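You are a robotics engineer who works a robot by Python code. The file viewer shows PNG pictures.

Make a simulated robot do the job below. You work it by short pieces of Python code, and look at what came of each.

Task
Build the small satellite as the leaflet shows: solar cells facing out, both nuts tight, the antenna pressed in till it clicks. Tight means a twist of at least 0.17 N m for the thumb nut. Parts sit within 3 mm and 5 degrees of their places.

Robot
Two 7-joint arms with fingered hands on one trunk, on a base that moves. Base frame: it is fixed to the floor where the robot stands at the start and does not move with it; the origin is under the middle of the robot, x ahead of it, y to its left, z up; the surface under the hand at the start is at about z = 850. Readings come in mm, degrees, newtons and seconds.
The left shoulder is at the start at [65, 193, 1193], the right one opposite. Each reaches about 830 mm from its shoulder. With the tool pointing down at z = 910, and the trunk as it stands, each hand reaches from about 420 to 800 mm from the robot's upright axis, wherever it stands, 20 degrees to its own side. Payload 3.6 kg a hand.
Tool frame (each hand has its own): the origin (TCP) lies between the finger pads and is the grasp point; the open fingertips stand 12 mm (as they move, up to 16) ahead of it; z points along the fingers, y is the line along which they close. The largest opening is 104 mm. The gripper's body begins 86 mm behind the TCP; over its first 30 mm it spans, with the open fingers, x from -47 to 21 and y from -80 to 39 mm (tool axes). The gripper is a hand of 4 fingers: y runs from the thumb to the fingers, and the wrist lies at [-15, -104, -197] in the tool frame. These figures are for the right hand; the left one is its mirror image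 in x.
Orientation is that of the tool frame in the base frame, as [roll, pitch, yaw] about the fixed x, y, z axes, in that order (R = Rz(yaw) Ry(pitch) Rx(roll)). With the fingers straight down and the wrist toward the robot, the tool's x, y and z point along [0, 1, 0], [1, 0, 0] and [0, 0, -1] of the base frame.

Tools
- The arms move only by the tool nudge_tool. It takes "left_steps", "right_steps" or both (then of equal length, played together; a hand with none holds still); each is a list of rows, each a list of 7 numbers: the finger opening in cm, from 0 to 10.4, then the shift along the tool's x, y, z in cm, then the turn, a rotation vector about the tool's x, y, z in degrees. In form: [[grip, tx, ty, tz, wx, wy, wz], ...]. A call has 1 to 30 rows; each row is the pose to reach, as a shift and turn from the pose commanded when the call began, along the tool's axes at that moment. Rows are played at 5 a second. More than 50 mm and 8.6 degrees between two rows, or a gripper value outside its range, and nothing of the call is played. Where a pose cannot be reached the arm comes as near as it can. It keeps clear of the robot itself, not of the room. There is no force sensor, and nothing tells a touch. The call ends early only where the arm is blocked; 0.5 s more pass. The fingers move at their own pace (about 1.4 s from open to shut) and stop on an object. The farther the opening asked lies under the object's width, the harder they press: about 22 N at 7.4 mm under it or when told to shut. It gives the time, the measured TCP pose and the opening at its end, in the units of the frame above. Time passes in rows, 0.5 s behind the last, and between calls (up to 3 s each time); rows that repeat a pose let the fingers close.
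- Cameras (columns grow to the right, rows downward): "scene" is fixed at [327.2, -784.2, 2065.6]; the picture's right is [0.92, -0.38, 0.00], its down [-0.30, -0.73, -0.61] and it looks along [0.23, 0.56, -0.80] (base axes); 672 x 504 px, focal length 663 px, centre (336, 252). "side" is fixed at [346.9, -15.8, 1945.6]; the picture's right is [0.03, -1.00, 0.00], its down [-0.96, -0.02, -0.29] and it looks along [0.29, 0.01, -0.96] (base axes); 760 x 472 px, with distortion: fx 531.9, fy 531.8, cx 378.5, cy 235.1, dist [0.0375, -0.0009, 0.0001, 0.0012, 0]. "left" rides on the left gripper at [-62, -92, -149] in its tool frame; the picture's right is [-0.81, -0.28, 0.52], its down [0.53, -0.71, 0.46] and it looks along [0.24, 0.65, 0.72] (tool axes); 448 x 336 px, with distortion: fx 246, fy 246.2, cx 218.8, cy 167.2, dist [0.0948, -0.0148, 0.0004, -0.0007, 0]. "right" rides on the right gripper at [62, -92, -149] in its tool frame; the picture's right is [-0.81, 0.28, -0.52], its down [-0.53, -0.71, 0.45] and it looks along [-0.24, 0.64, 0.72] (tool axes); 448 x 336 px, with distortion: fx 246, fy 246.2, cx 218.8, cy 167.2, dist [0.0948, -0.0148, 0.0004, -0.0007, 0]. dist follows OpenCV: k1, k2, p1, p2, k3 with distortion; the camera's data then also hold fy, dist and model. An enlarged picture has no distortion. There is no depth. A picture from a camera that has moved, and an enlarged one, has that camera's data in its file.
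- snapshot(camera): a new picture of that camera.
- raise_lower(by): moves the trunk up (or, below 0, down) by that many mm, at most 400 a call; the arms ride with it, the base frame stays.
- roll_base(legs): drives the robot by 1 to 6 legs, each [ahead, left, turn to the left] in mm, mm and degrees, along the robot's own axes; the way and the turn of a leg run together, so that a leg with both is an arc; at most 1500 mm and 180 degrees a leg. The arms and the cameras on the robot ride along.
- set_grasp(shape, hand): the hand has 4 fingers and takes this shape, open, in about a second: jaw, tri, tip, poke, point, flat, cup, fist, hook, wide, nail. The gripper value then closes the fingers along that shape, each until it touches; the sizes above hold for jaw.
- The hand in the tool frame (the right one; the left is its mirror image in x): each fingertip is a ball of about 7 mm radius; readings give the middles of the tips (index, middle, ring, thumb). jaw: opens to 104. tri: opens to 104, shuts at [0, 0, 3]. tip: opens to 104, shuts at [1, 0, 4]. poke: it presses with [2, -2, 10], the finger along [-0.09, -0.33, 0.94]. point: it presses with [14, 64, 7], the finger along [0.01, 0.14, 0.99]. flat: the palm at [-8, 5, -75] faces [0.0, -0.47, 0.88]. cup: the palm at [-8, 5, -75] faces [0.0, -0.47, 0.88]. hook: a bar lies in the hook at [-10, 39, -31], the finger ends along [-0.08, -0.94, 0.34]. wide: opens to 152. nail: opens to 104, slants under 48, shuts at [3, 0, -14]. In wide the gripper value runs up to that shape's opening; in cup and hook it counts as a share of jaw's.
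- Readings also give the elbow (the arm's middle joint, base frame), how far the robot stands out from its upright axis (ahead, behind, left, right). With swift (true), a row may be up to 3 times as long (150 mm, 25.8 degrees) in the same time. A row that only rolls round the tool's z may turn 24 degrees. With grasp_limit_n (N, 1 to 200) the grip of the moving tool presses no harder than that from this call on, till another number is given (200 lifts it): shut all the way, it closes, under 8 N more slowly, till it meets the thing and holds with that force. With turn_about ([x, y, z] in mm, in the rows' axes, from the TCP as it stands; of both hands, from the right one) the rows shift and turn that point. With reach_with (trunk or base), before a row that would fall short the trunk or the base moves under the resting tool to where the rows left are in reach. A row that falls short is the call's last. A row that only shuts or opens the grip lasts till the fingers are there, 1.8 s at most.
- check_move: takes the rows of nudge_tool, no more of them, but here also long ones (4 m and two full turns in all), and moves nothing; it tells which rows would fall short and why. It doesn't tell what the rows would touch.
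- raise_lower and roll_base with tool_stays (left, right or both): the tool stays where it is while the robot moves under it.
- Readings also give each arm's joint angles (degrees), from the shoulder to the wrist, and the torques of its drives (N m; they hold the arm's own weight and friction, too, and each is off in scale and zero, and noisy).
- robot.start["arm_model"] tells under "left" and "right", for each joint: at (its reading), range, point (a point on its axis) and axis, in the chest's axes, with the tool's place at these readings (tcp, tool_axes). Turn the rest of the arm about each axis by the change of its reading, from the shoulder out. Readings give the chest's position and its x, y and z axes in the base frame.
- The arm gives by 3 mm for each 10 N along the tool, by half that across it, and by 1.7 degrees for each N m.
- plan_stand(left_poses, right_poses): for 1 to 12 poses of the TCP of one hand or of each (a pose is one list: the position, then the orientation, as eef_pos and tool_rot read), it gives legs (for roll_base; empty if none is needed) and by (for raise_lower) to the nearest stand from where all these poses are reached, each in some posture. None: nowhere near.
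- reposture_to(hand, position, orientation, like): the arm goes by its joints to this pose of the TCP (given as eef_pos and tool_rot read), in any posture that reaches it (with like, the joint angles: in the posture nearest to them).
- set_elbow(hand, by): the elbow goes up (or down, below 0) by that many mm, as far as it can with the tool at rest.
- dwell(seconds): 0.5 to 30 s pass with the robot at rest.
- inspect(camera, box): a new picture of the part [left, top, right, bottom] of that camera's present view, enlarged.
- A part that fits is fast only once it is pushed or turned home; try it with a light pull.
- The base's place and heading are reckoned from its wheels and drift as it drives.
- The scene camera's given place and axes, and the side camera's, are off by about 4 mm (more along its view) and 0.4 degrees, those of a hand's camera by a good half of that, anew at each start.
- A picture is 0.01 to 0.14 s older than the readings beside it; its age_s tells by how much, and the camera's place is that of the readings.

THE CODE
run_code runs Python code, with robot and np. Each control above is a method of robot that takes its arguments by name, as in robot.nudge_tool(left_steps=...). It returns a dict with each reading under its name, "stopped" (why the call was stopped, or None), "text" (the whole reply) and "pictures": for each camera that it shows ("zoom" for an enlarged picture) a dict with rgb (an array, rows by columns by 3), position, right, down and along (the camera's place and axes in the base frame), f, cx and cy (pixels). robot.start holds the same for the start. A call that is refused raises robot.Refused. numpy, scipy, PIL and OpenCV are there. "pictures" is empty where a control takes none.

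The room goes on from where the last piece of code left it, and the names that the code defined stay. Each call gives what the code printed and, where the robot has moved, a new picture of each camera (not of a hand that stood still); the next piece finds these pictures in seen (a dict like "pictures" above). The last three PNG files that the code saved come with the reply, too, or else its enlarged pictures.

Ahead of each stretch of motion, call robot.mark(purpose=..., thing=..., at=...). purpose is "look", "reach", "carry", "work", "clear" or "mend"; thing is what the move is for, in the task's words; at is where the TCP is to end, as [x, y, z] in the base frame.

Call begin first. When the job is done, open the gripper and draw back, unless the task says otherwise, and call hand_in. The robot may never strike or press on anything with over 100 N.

Request:
begin()

```text
The code runs in /workdir/runs/start0.
time_s: 0.0
left_eef_pos: [450.1, 225.1, 1187.9]
left_tool_rot: [-180.0, 0.0, 90.1]
left_grip_width: 103.8
left_shape: jaw
left_fingertips: [[-5.1, 58.3, 2.1], [10.3, 58.8, 3.7], [28.5, 60.0, 0.4], [-0.1, -59.0, 2.5]]
left_joint angles: [11.6, 124.9, 39.3, 121.5, 100.0, -64.8, 54.7]
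left_joint torques: [7.82, 6.88, 5.62, -3.67, -0.5, 0.41, -0.03]
left_elbow: [136.5, 438.7, 1376.2]
right_eef_pos: [469.1, -215.4, 1136.0]
right_tool_rot: [179.9, 0.0, 90.0]
right_grip_width: 103.4
right_shape: jaw
right_fingertips: [[6.4, 57.9, 2.7], [-11.2, 59.0, 4.8], [-27.2, 58.7, -0.5], [-0.3, -59.0, 1.9]]
right_joint angles: [96.3, 51.9, -34.5, 124.3, -114.2, 110.8, -128.4]
right_joint torques: [11.0, 0.92, 5.0, 1.03, -0.23, -0.39, 0.1]
right_elbow: [263.5, -427.3, 1146.0]
trunk travel left (down, up): [-425.0, 111.0]
robot x, y, heading: [-0.9, -2.2, -0.1]
stands out: [544.0, 260.0, 516.0, 506.0]
chest position: [46.5, 0.6, 1200.7]
chest axes: [[0.8987, 0.0, -0.4386], [0.0, 1.0, 0.0], [0.4386, 0.0, 0.8987]]
at 0 s; pictures: scene, right, left, side
```

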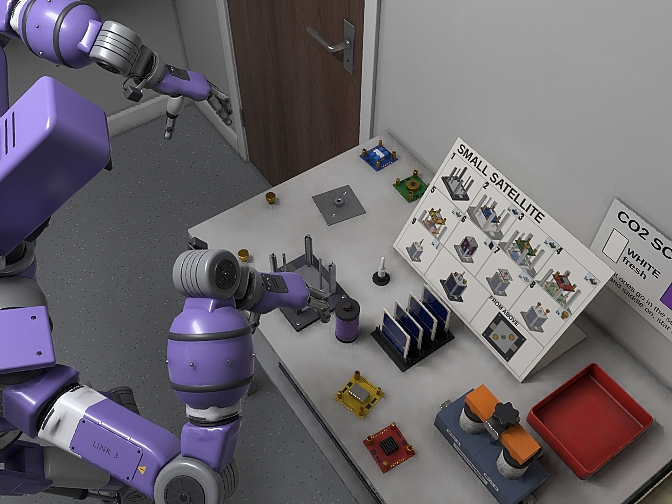

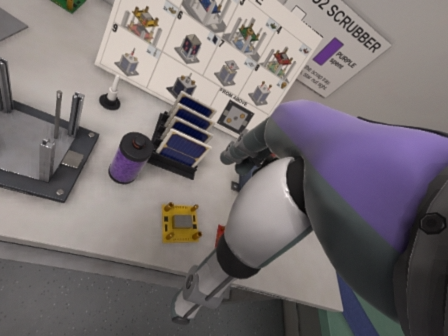

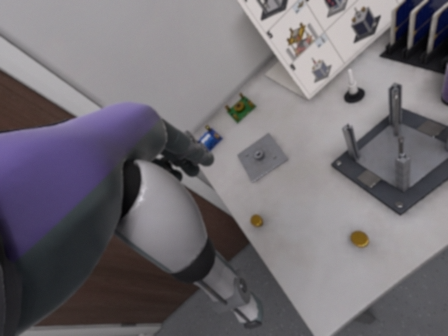

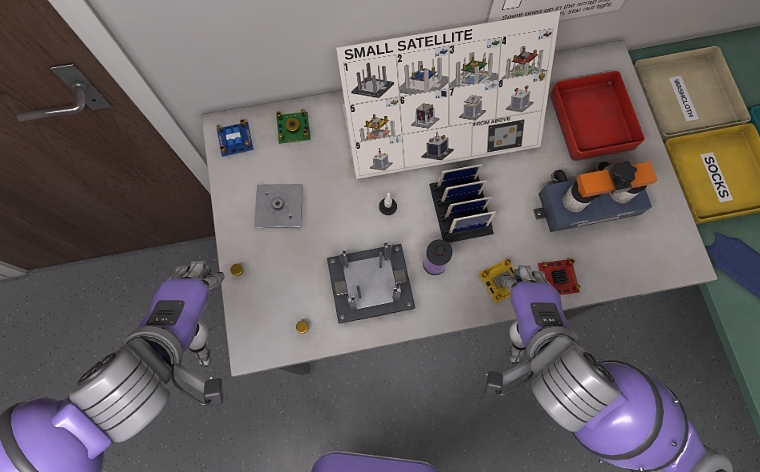

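```python
from PIL import Image
import os
def save(p,name):
    Image.fromarray(p['rgb']).save(name)
def zoom(cam,box,name=None):
    r=robot.inspect(camera=cam,box=box)
    p=r['pictures']['zoom']
    if name: save(p,name)
    return p
p=zoom('side',[330,10,565,185],'z1.png')
print({k:v for k,v in p.items() if k!='rgb'},p['rgb'].shape)
p=zoom('scene',[385,130,620,390],'z2.png')
print(robot.start.keys())
print(robot.start['arm_model'])
```

```text
{'position': array([ 346.9,  -15.8, 1945.6]), 'right': array([ 0.0255, -0.9997,  0.    ]), 'down': array([-0.956 , -0.0244, -0.2923]), 'along': array([ 0.2922,  0.0075, -0.9563]), 'f': 1445.5, 'cx': 193.9, 'cy': 607.9, 'age_s': 0.097} (473, 760, 3)
dict_keys(['stopped', 'text', 'time_s', 'left_eef_pos', 'left_tool_rot', 'left_grip_width', 'left_shape', 'left_fingertips', 'left_joint angles', 'left_joint torques', 'left_elbow', 'right_eef_pos', 'right_tool_rot', 'right_grip_width', 'right_shape', 'right_fingertips', 'right_joint angles', 'right_joint torques', 'right_elbow', 'trunk travel left (down, up)', 'robot x, y, heading', 'stands out', 'chest position', 'chest axes', 'pictures', 'arm_model'])
{'left': {'at': [11.64, 124.86, 39.27, 121.53, 99.98, -64.81, 54.65], 'range': [[-66.0, 170.0], [-23.0, 147.0], [-147.0, 147.0], [2.0, 144.0], [-164.0, 164.0], [-115.0, 115.0], [-172.0, 172.0]], 'point': [[20.0, 124.6, 0.0], [20.0, 192.6, 0.0], [9.2, 269.4, 52.4], [3.1, 438.1, 194.1], [67.1, 385.0, 243.4], [188.0, 240.6, 297.0], [237.0, 240.6, 272.1]], 'axis': [[0.0, -1.0, 0.0], [0.9795, 0.0, 0.2017], [0.1153, -0.8205, -0.5599], [0.7481, 0.4425, -0.4945], [-0.6174, 0.7375, -0.2739], [-0.3694, -0.5792, -0.7267], [-0.8913, -0.0005, 0.4535]], 'slides': [False, False, False, False, False, False, False], 'tcp': [368.4, 225.6, 165.6], 'tool_axes':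 [[-0.0008, 1.0, -0.0005], [0.8985, 0.001, 0.4389], [0.4389, -0.0001, -0.8985]]}, 'right': {'at': [96.28, 51.92, -34.53, 124.31, -114.15, 110.81, -128.43], 'range': [[-66.0, 170.0], [-23.0, 147.0], [-147.0, 147.0], [2.0, 144.0], [-164.0, 164.0], [-115.0, 115.0], [-172.0, 172.0]], 'point': [[20.0, -124.6, 0.0], [20.0, -192.6, 0.0], [77.4, -266.3, 6.3], [221.6, -428.0, 46.4], [237.2, -373.7, 124.8], [226.7, -230.3, 257.7], [275.7, -230.3, 232.8]], 'axis': [[0.0, -1.0, 0.0], [0.1095, 0.0, -0.994], [0.6131, -0.7871, 0.0675], [-0.7066, -0.5082, 0.4925], [-0.0537, 0.7324, 0.6787], [-0.3548, 0.6213, -0.6986], [0.8916, -0.0001, -0.4528]], 'slides': [False, False, False, False, False, False, False], 'tcp': [407.2, -215.3, 126.4], 'tool_axes': [[0.0, 1.0, -0.0003], [0.8982, 0.0002, 0.4395], [0.4395, -0.0003, -0.8982]]}}
at 0 s; pictures: z1.png, z2.png
```

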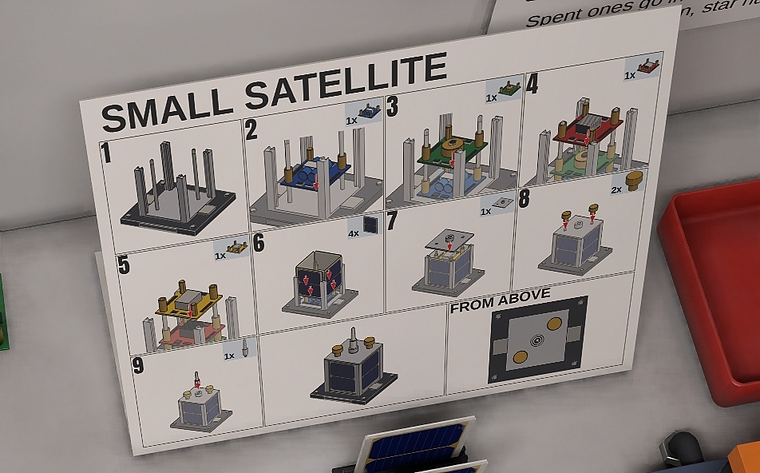

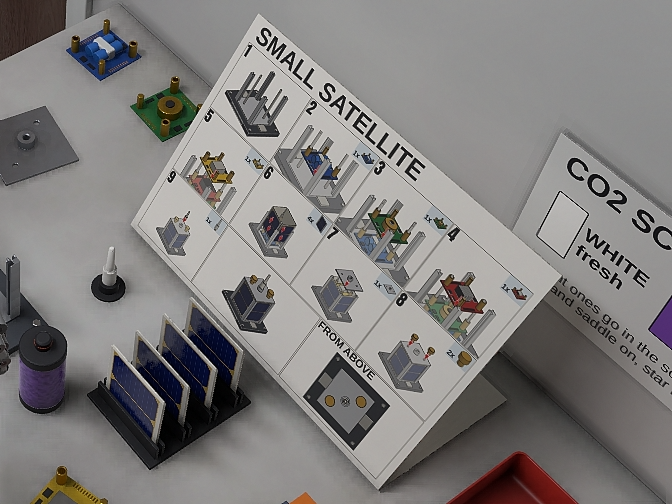

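```python
p=zoom('side',[338,45,452,115],'z1.png')
p=zoom('side',[445,25,560,95],'z2.png')
p=zoom('side',[345,95,460,180],'z3.png')
```

```text
at 0 s; pictures: z1.png, z2.png, z3.png
```

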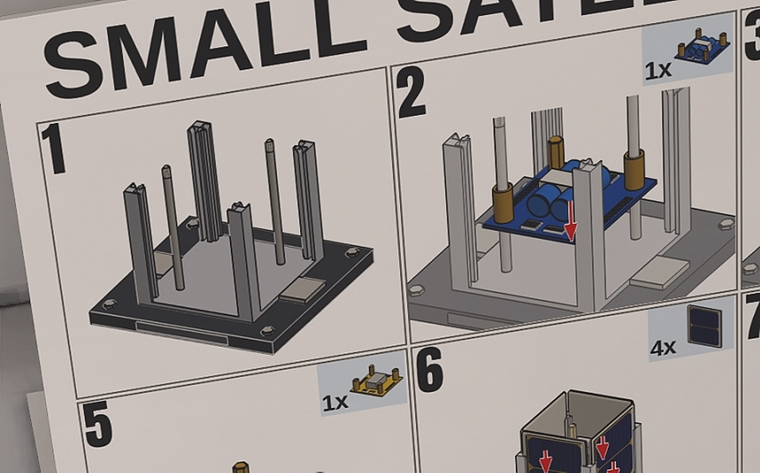

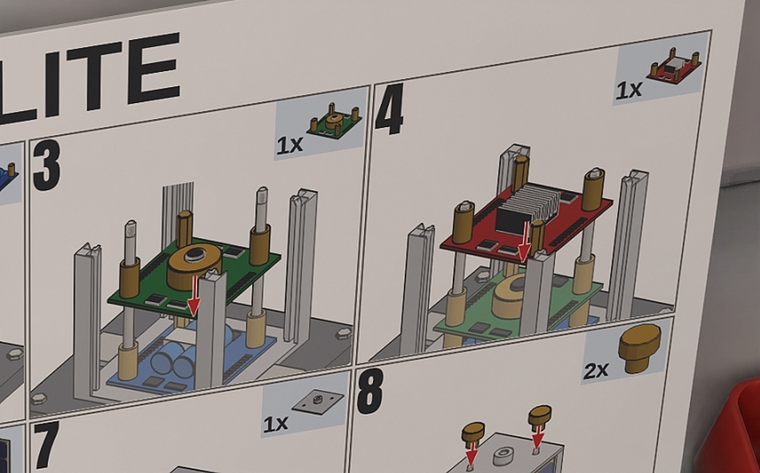

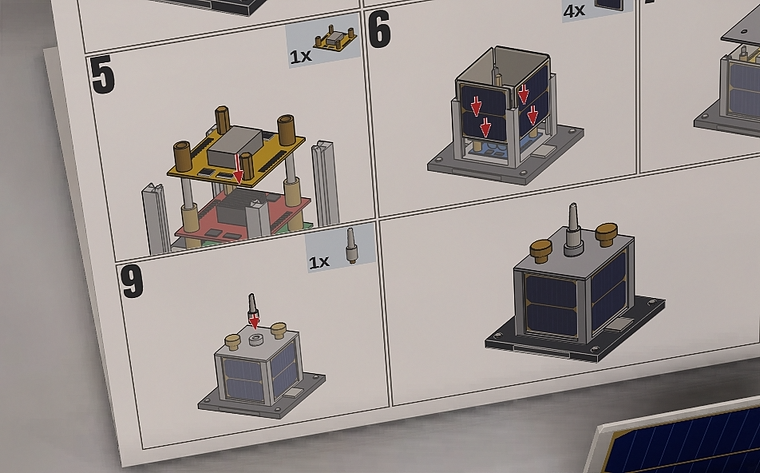

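```python
p=zoom('side',[440,80,555,160],'z1.png')
p=zoom('side',[310,235,430,330],'z2.png')
p=zoom('scene',[255,225,375,345],'z3.png')
```

```text
at 0 s; pictures: z1.png, z2.png, z3.png
```

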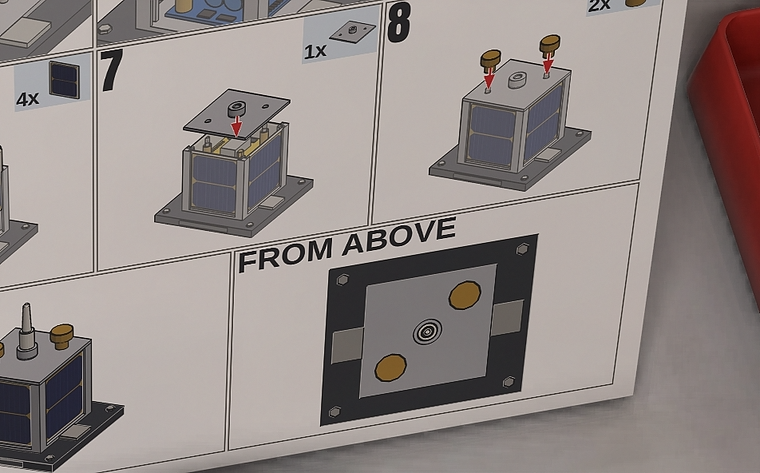

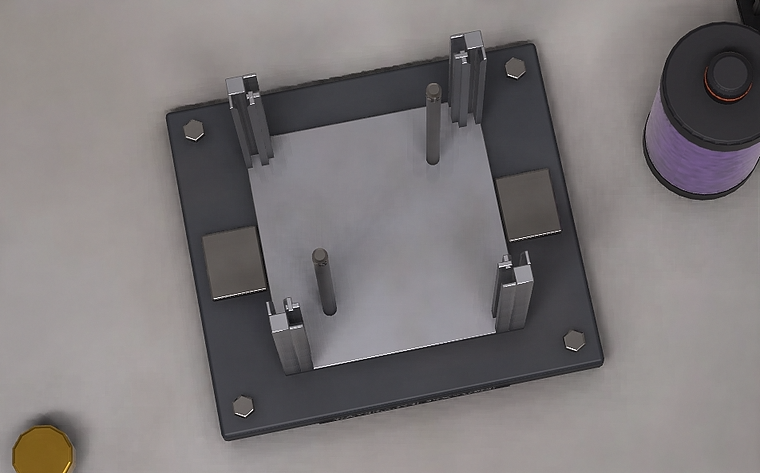

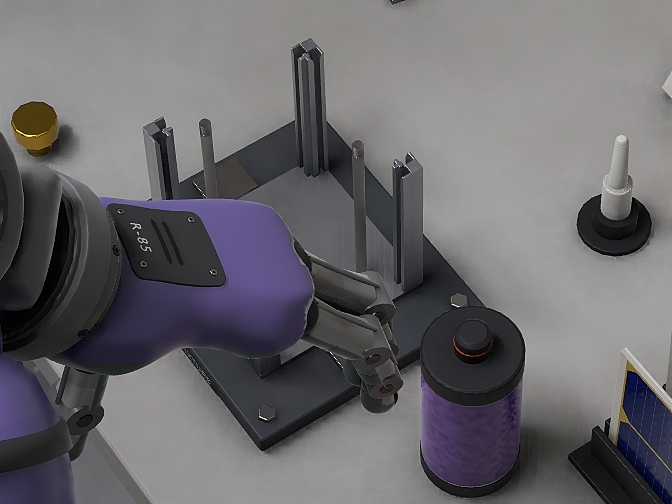

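```python
p=zoom('side',[205,95,325,170],'z1.png')
p=zoom('side',[470,240,590,315],'z2.png')
p=zoom('side',[400,155,520,250],'z3.png')
```

```text
at 0 s; pictures: z1.png, z2.png, z3.png
```

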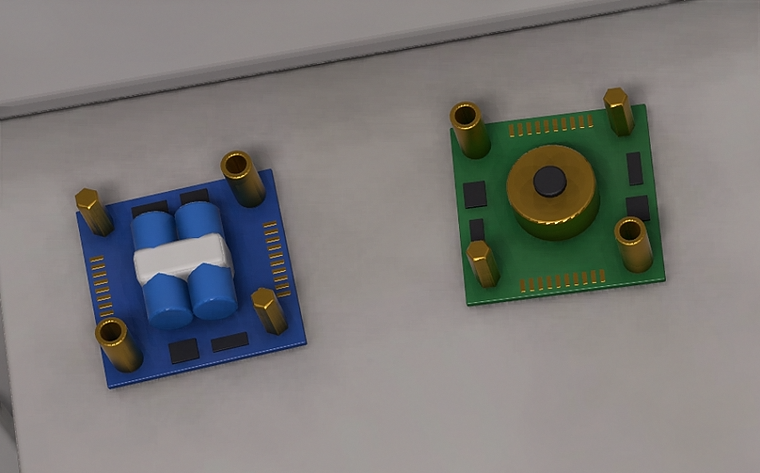

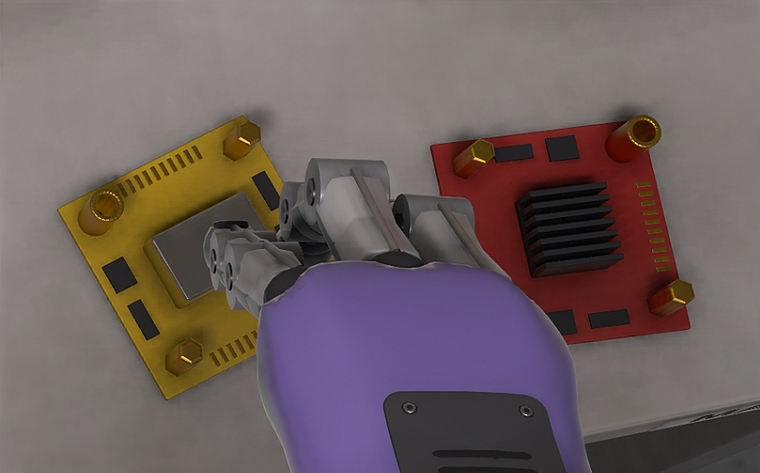

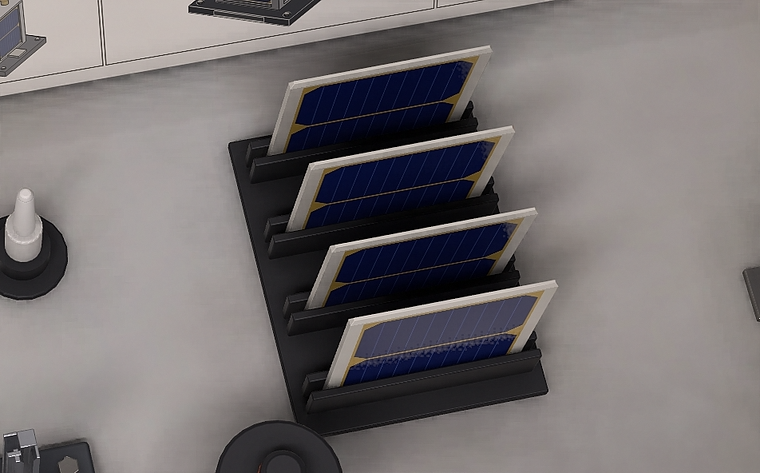

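```python
p=zoom('scene',[340,130,450,212],'z1.png')
p=zoom('scene',[320,360,460,480],'z2.png')
p=zoom('scene',[355,275,475,380],'z3.png')
```

```text
at 0 s; pictures: z1.png, z2.png, z3.png
```

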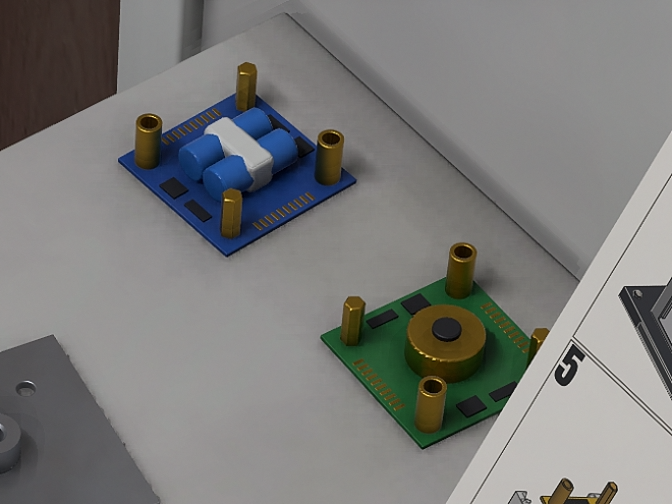

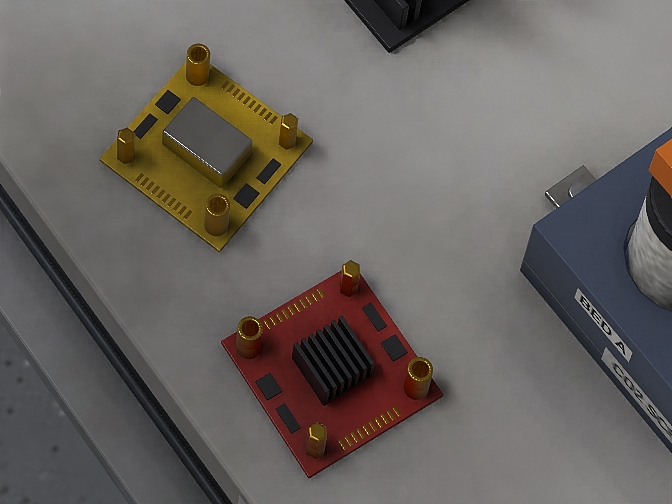

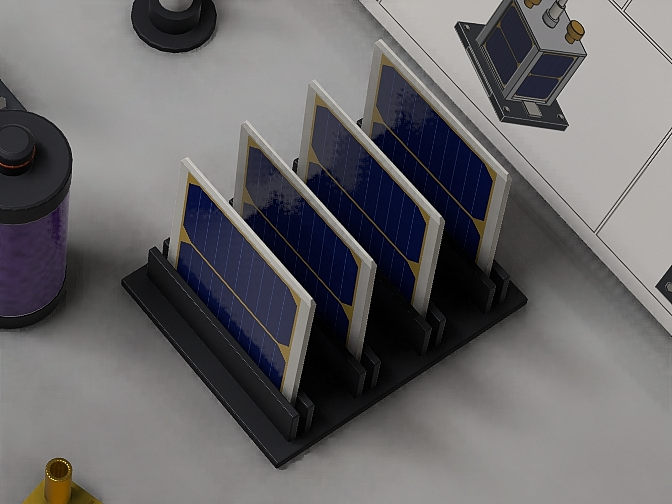

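```python
p=zoom('scene',[255,170,375,240],'z1.png')
p=zoom('side',[215,175,335,290],'z2.png')
p=zoom('left',[220,110,380,260],'z3.png')
```

```text
at 0 s; pictures: z1.png, z2.png, z3.png
```

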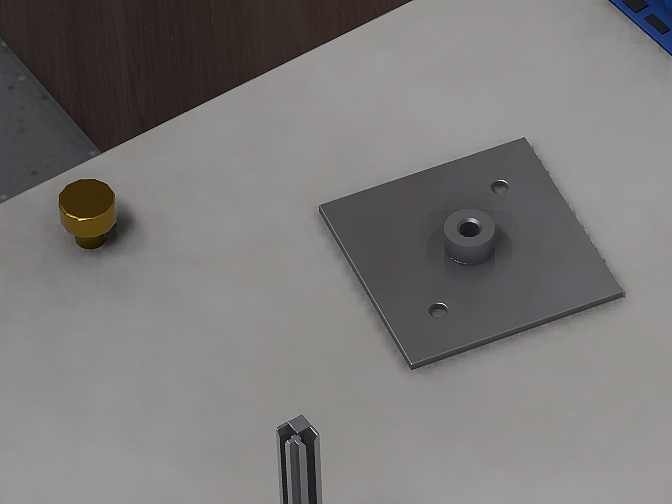

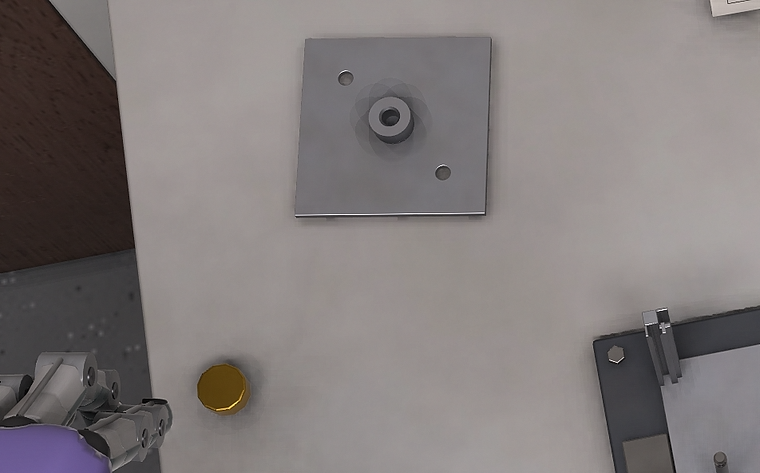

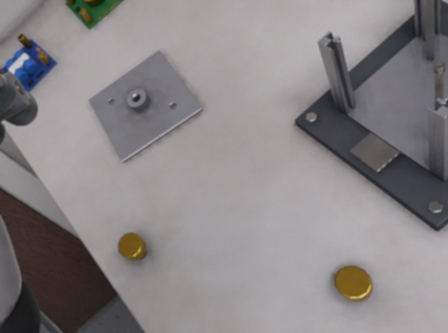

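```python
src = r'''
import numpy as np, cv2
from PIL import Image, ImageDraw
from scipy.spatial.transform import Rotation as Rot
from scipy.optimize import least_squares
np.set_printoptions(precision=2,suppress=True,linewidth=160)
def save(p,name): Image.fromarray(p['rgb']).save(name)
def ray(p,uv):
    uv=np.asarray(uv,float)
    if p.get('dist') is not None and np.any(np.asarray(p['dist'])!=0):
        K=np.array([[p['f'],0,p['cx']],[0,p.get('fy',p['f']),p['cy']],[0,0,1.]])
        x,y=cv2.undistortPoints(uv.reshape(1,1,2),K,np.asarray(p['dist'],float)).ravel()
    else:
        x=(uv[0]-p['cx'])/p['f']; y=(uv[1]-p['cy'])/p['f']
    d=x*np.asarray(p['right'])+y*np.asarray(p['down'])+np.asarray(p['along'])
    return np.asarray(p['position'],float), d/np.linalg.norm(d)
def proj(p,X):
    X=np.atleast_2d(np.asarray(X,float))-np.asarray(p['position'])
    c=np.stack([X@np.asarray(p['right']),X@np.asarray(p['down']),X@np.asarray(p['along'])],1)
    x=c[:,0]/c[:,2]; y=c[:,1]/c[:,2]
    if p.get('dist') is not None:
        k1,k2,p1,p2,k3=p['dist']; r2=x*x+y*y; s=1+k1*r2+k2*r2*r2+k3*r2**3
        x,y=x*s+2*p1*x*y+p2*(r2+2*x*x), y*s+p1*(r2+2*y*y)+2*p2*x*y
    return np.stack([p['f']*x+p['cx'],p.get('fy',p['f'])*y+p['cy']],1)
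def onz(p,uv,z):
    o,d=ray(p,uv); return o+d*(z-o[2])/d[2]
def tri(*obs):
    A=np.zeros((3,3)); b=np.zeros(3); rs=[]
    for p,uv in obs:
        o,d=ray(p,uv); M=np.eye(3)-np.outer(d,d); A+=M; b+=M@o; rs.append((o,M))
    X=np.linalg.solve(A,b)
    return X,[float(np.round(np.linalg.norm(M@(X-o)),2)) for o,M in rs]
def big(p,name,box=None,s=2,pts=None,lines=None,grid=0,gain=1.0):
    im=Image.fromarray(np.clip(p['rgb'].astype(float)*gain,0,255).astype(np.uint8))
    if box is None: box=(0,0,im.width,im.height)
    im=im.crop(box).resize((int((box[2]-box[0])*s),int((box[3]-box[1])*s)),Image.BICUBIC)
    d=ImageDraw.Draw(im)
    T=lambda q:((q[0]-box[0])*s,(q[1]-box[1])*s)
    if grid:
        for u in range((box[0]//grid+1)*grid,box[2],grid):
            x=T((u,0))[0]; d.line([(x,0),(x,8)],fill=(255,255,0)); d.text((x+2,8),str(u),fill=(255,255,0))
            for v in range((box[1]//grid+1)*grid,box[3],grid):
                y=T((0,v))[1]; d.ellipse([x-1,y-1,x+1,y+1],fill=(0,255,255))
        for v in range((box[1]//grid+1)*grid,box[3],grid):
            y=T((0,v))[1]; d.line([(0,y),(8,y)],fill=(255,255,0)); d.text((10,y-5),str(v),fill=(255,255,0))
    if lines is not None:
        for L in lines:
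            q=[T(u) for u in proj(p,L)]; d.line(q,fill=(0,255,0),width=1)
    if pts is not None:
        for u in proj(p,pts):
            x,y=T(u); d.line([(x-4,y),(x+4,y)],fill=(255,0,0)); d.line([(x,y-4),(x,y+4)],fill=(255,0,0))
    im.save(name)
def circ(c,r,n=33):
    t=np.linspace(0,2*np.pi,n); return np.asarray(c,float)+np.stack([r*np.cos(t),r*np.sin(t),0*t],1)
def Rz(a): return Rot.from_euler('z',a,degrees=True).as_matrix()
def rpy2R(r): return Rot.from_euler('xyz',r,degrees=True).as_matrix()
def R2rpy(R): return Rot.from_matrix(R).as_euler('xyz',degrees=True)
'''
open('helpers.py','w').write(src); exec(src)
Z={}
def zoom(cam,box,key=None,name=None):
    p=robot.inspect(camera=cam,box=[int(b) for b in box])['pictures']['zoom']
    if key: Z[key]=p
    if name: save(p,name)
    return p
S0=robot.start['pictures']
for k,p in S0.items(): print(k,{a:b for a,b in p.items() if a!='rgb'})
zoom('side',[315,238,425,326],'sf'); zoom('scene',[262,228,362,338],'cf')
big(Z['sf'],'z1.png',box=(130,0,640,473),s=2.2,grid=50,gain=1.3)
big(Z['cf'],'z2.png',box=(100,0,560,504),s=2.2,grid=50,gain=1.3)
```

```text
scene {'position': array([ 327.2, -784.2, 2065.6]), 'right': array([ 0.92, -0.38,  0.  ]), 'down': array([-0.3 , -0.73, -0.61]), 'along': array([ 0.23,  0.56, -0.8 ]), 'f': 663.3, 'cx': 336.0, 'cy': 252.0, 'age_s': 0.103}
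right {'position': array([ 376.4, -153.1, 1284.8]), 'right': array([ 0.28, -0.81,  0.52]), 'down': array([-0.71, -0.53, -0.45]), 'along': array([ 0.64, -0.24, -0.72]), 'f': 246.0, 'cx': 218.8, 'cy': 167.2, 'fy': 246.2, 'dist': array([ 0.09, -0.01,  0.  , -0.  ,  0.  ]), 'model': 'radial', 'age_s': 0.046}
left {'position': array([ 358.8,  161.9, 1337.7]), 'right': array([-0.27, -0.81, -0.52]), 'down': array([-0.71,  0.53, -0.46]), 'along': array([ 0.64,  0.25, -0.72]), 'f': 246.0, 'cx': 218.8, 'cy': 167.2, 'fy': 246.2, 'dist': array([ 0.09, -0.01,  0.  , -0.  ,  0.  ]), 'model': 'radial', 'age_s': 0.023}
side {'position': array([ 346.9,  -15.8, 1945.6]), 'right': array([ 0.03, -1.  ,  0.  ]), 'down': array([-0.96, -0.02, -0.29]), 'along': array([ 0.29,  0.01, -0.96]), 'f': 531.9, 'cx': 378.5, 'cy': 235.1, 'fy': 531.8, 'dist': array([ 0.04, -0.  ,  0.  ,  0.  ,  0.  ]), 'model': 'radial', 'age_s': 0.097}
at 0 s; pictures: z1.png, z2.png
```

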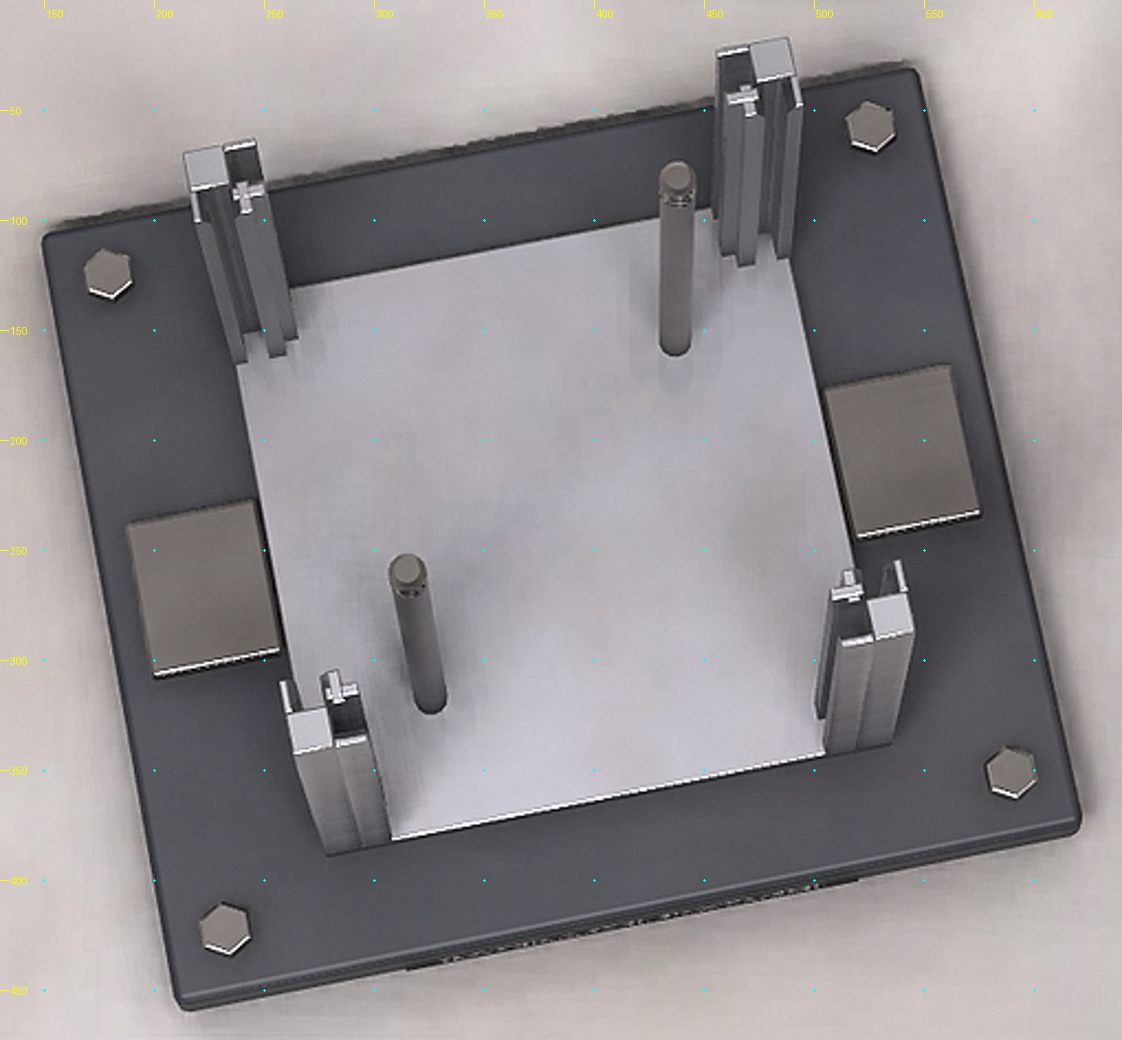

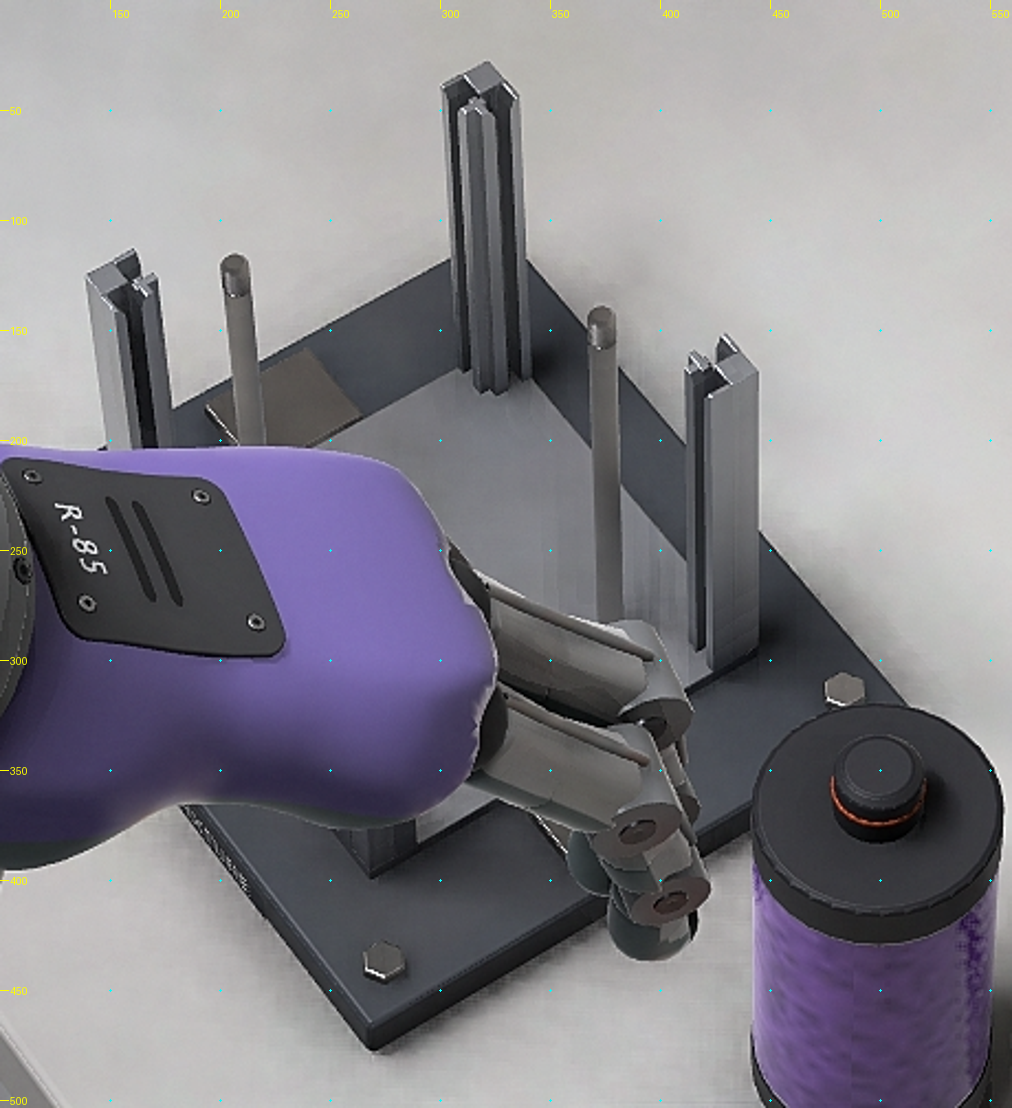

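```python
def U(q,box,s): return (q[0]/s+box[0],q[1]/s+box[1])
sf={'rA':(678,177),'rB':(408,570),'bFL':(108,271),'bFR':(871,125),'bNR':(1011,770),'bNL':(225,927),'pFL':(206,165),'pFR':(772,58),'pNR':(891,614),'pNL':(310,729)}
cf={'rA':(601,314),'rB':(234,262),'bFR':(844,687),'bNR':(384,959),'pFL':(484,76),'pFR':(737,368),'pNL':(108,277)}
OBS=[]
for k,v in sf.items(): OBS.append((k,'side',Z['sf'],U(v,(130,0),2.2)))
for k,v in cf.items(): OBS.append((k,'scene',Z['cf'],U(v,(100,0),2.2)))
for k in cf:
    print(k,*tri(*[(o[2],o[3]) for o in OBS if o[0]==k]))
zoom('left',[325,75,448,215],'lf'); zoom('right',[0,50,130,205],'rf')
print(Z['lf']['rgb'].shape,Z['lf']['f'],Z['rf']['f'])
big(Z['lf'],'z1.png',s=2.5,grid=50,gain=1.3)
big(Z['rf'],'z2.png',s=2.5,grid=50,gain=1.3)
```

```text
rA [610.98 -13.49 963.94] [0.28, 0.28]
rB [545.57  27.75 964.19] [0.07, 0.07]
bFR [652.09 -47.87 849.8 ] [0.51, 0.51]
bNR [535.38 -74.19 850.  ] [0.46, 0.46]
pFL [614.51  63.87 951.22] [0.24, 0.24]
pFR [635.   -28.43 951.48] [0.28, 0.28]
pNL [522.12  42.94 952.16] [0.16, 0.16]
(333, 448, 3) 599.7 542.5
at 0 s; pictures: z1.png, z2.png
```

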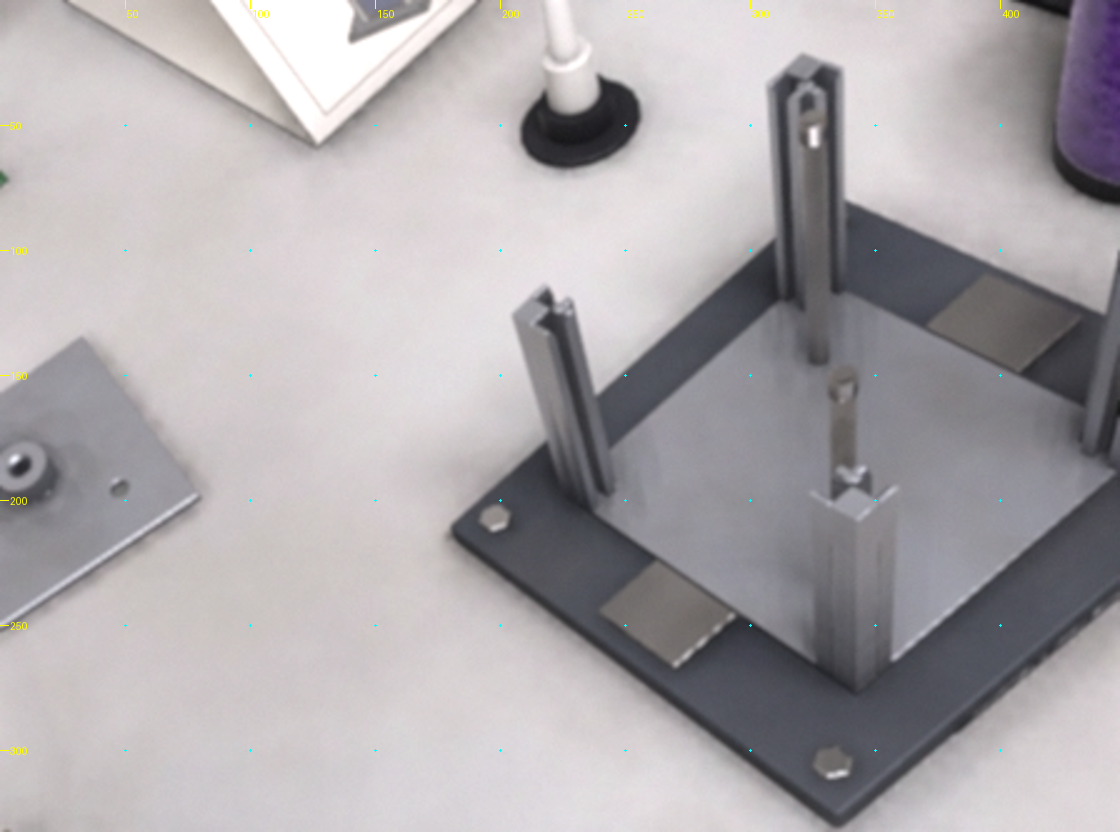

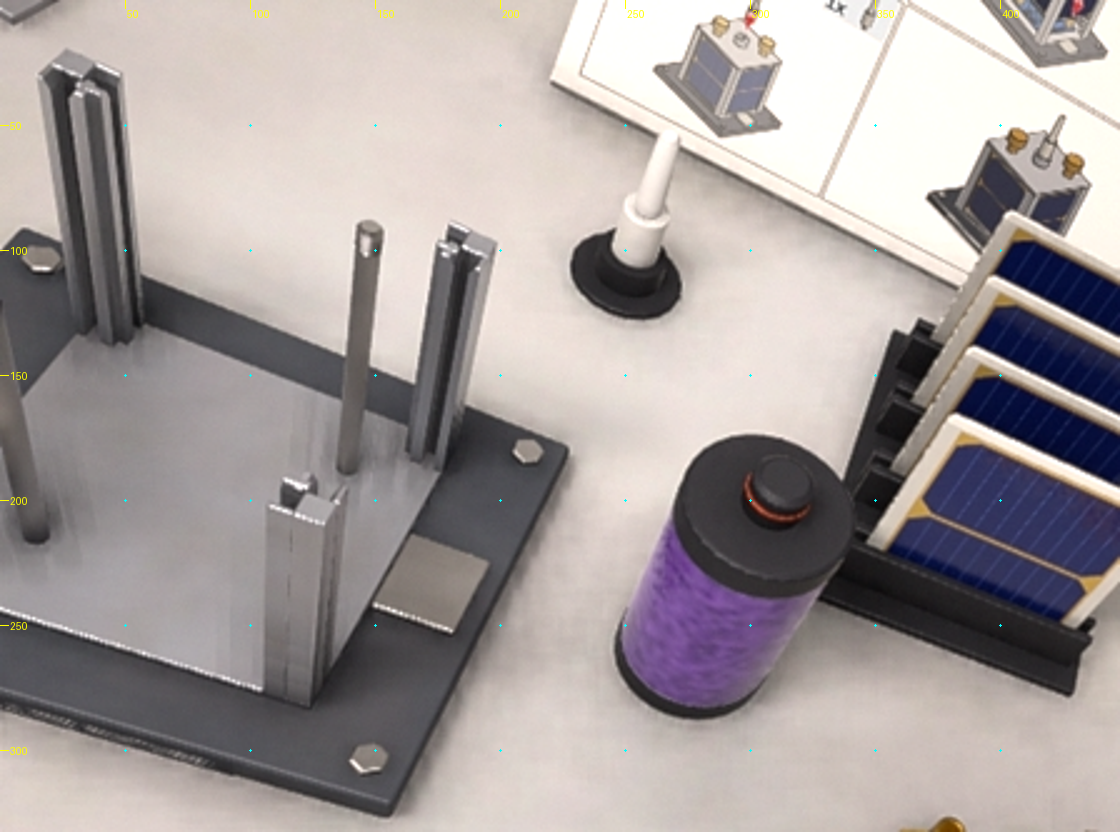

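```python
lf={'bFL':(495,516),'bNL':(832,760),'pFL':(530,313),'pFR':(805,67),'pNL':(855,502),'rA':(812,115),'rB':(843,375)}
rf={'bFL':(41,258),'bFR':(527,450),'bNR':(368,757),'pFL':(73,63),'pFR':(479,242),'pNR':(316,509),'rA':(369,227),'ant':(670,134)}
for k,v in lf.items(): OBS.append((k,'left',Z['lf'],U(v,(0,0),2.5)))
for k,v in rf.items(): OBS.append((k,'right',Z['rf'],U(v,(0,0),2.5)))
for k in sf:
    o=[(o[2],o[3]) for o in OBS if o[0]==k and o[1] in('left','right')]
    o2=[(o[2],o[3]) for o in OBS if o[0]==k]
    print(k,tri(*o) if len(o)>1 else None,tri(*o2))
zoom('side',[205,95,325,170],'sb'); zoom('scene',[345,130,445,212],'cb')
big(Z['sb'],'z1.png',box=(50,70,700,410),s=2,grid=50,gain=1.3)
big(Z['cb'],'z2.png',box=(80,40,620,470),s=2,grid=50,gain=1.3)
```

```text
rA (array([606.92, -13.61, 979.41]), [1.36, 1.36]) (array([609.42, -14.93, 973.66]), [1.61, 4.47, 2.84, 3.4])
rB None (array([545.09,  25.17, 970.4 ]), [2.41, 1.73, 2.01])
bFL (array([617.58,  86.93, 865.34]), [0.62, 0.62]) (array([617.86,  87.07, 865.06]), [0.27, 0.55, 0.73])
bFR None (array([652.06, -47.3 , 853.73]), [0.69, 2.85, 3.47])
bNR None (array([535.88, -73.  , 851.08]), [1.16, 1.91, 2.9])
bNL None (array([501.86,  60.83, 868.85]), [0.32, 0.32])
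pFL (array([610.15,  62.8 , 966.14]), [0.55, 0.55]) (array([612.74,  62.13, 960.59]), [1.12, 4.33, 1.67, 3.56])
pFR (array([630.28, -28.19, 967.55]), [0.69, 0.69]) (array([633.28, -29.73, 961.32]), [1.64, 4.53, 2.31, 3.6])
pNR None (array([540.  , -48.61, 965.19]), [0.41, 0.41])
pNL None (array([521.67,  40.03, 958.69]), [2.67, 1.59, 2.05])
at 0 s; pictures: z1.png, z2.png
```

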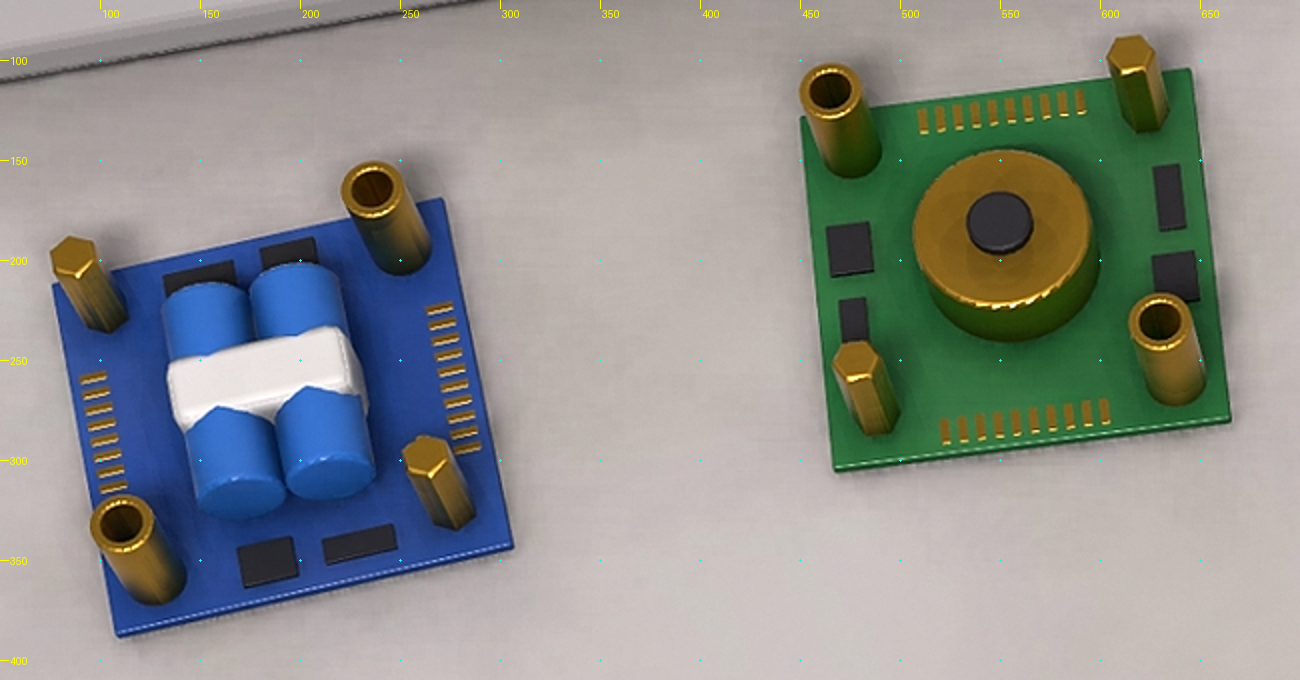

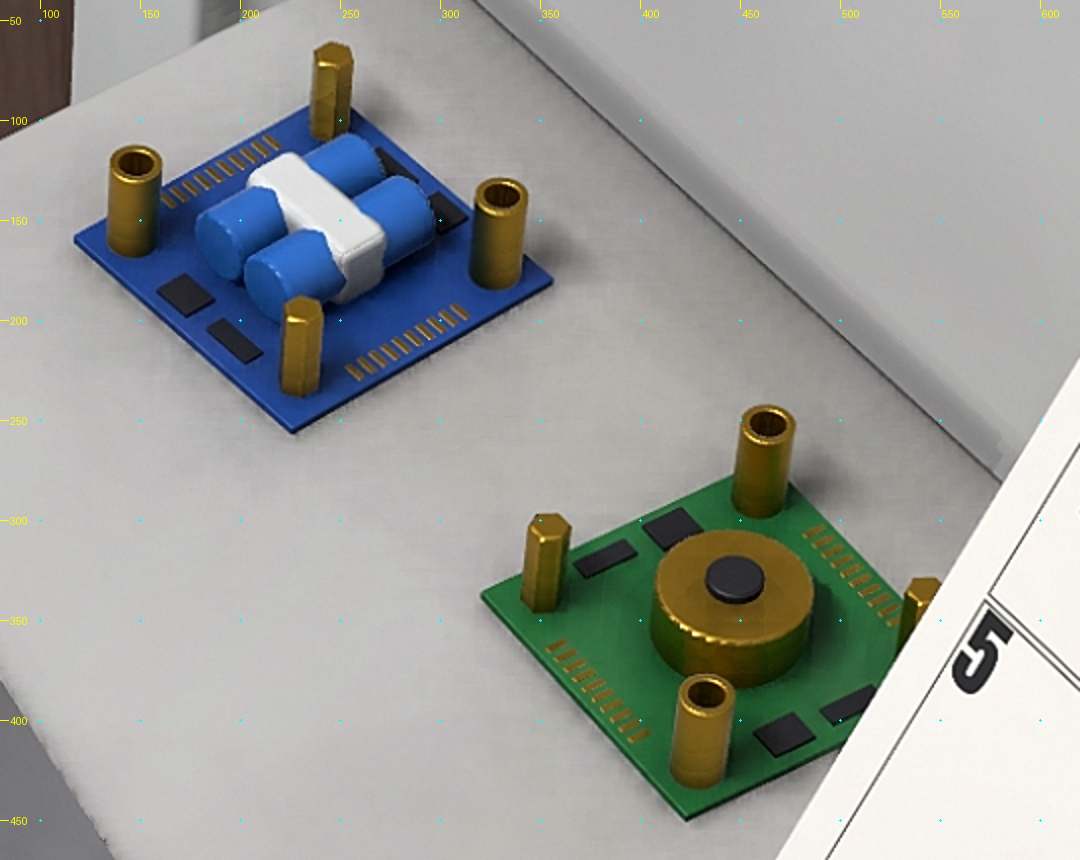

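```python
def add(cam,key,d,box=(0,0),s=1):
    for k,v in d.items(): OBS.append((k,cam,Z[key],U(v,box,s)))
add('side','sb',{'Bt1':(372,186),'Bt2':(121,521),'Bh1':(73,256),'Bh2':(425,454),'BcFL':(52,285),'BcFR':(443,198),'BcNR':(513,545),'BcNL':(116,634),
 'Gt1':(830,88),'Gt2':(1160,320),'Gh1':(1131,53),'Gh2':(856,359),'GcFL':(800,117),'GcFR':(1190,68),'GcNR':(1231,419),'GcNL':(835,468),'Gcap':(999,219)},(50,70),2)
add('scene','cb',{'Bt2':(135,161),'Bt1':(501,194),'Bh1':(333,53),'Bh2':(302,308),'BcNL':(74,239),'BcNR':(293,429),'BcFR':(553,279),
 'Gt1':(768,423),'Gt2':(706,692),'Gh2':(548,525),'GcNL':(481,594),'GcNR':(688,817),'Gcap':(735,577)},(80,40),2)
zoom('side',[222,175,332,285],'sl'); zoom('scene',[258,170,368,245],'cl'); zoom('left',[190,90,300,240],'ll')
big(Z['sl'],'z1.png',box=(150,0,550,473),s=2.2,grid=50,gain=1.3)
big(Z['cl'],'z2.png',box=(20,100,672,420),s=2,grid=50,gain=1.3)
big(Z['ll'],'z3.png',box=(80,0,380,333),s=3.2,grid=50,gain=1.3)
```

```text
at 0 s; pictures: z1.png, z2.png, z3.png
```

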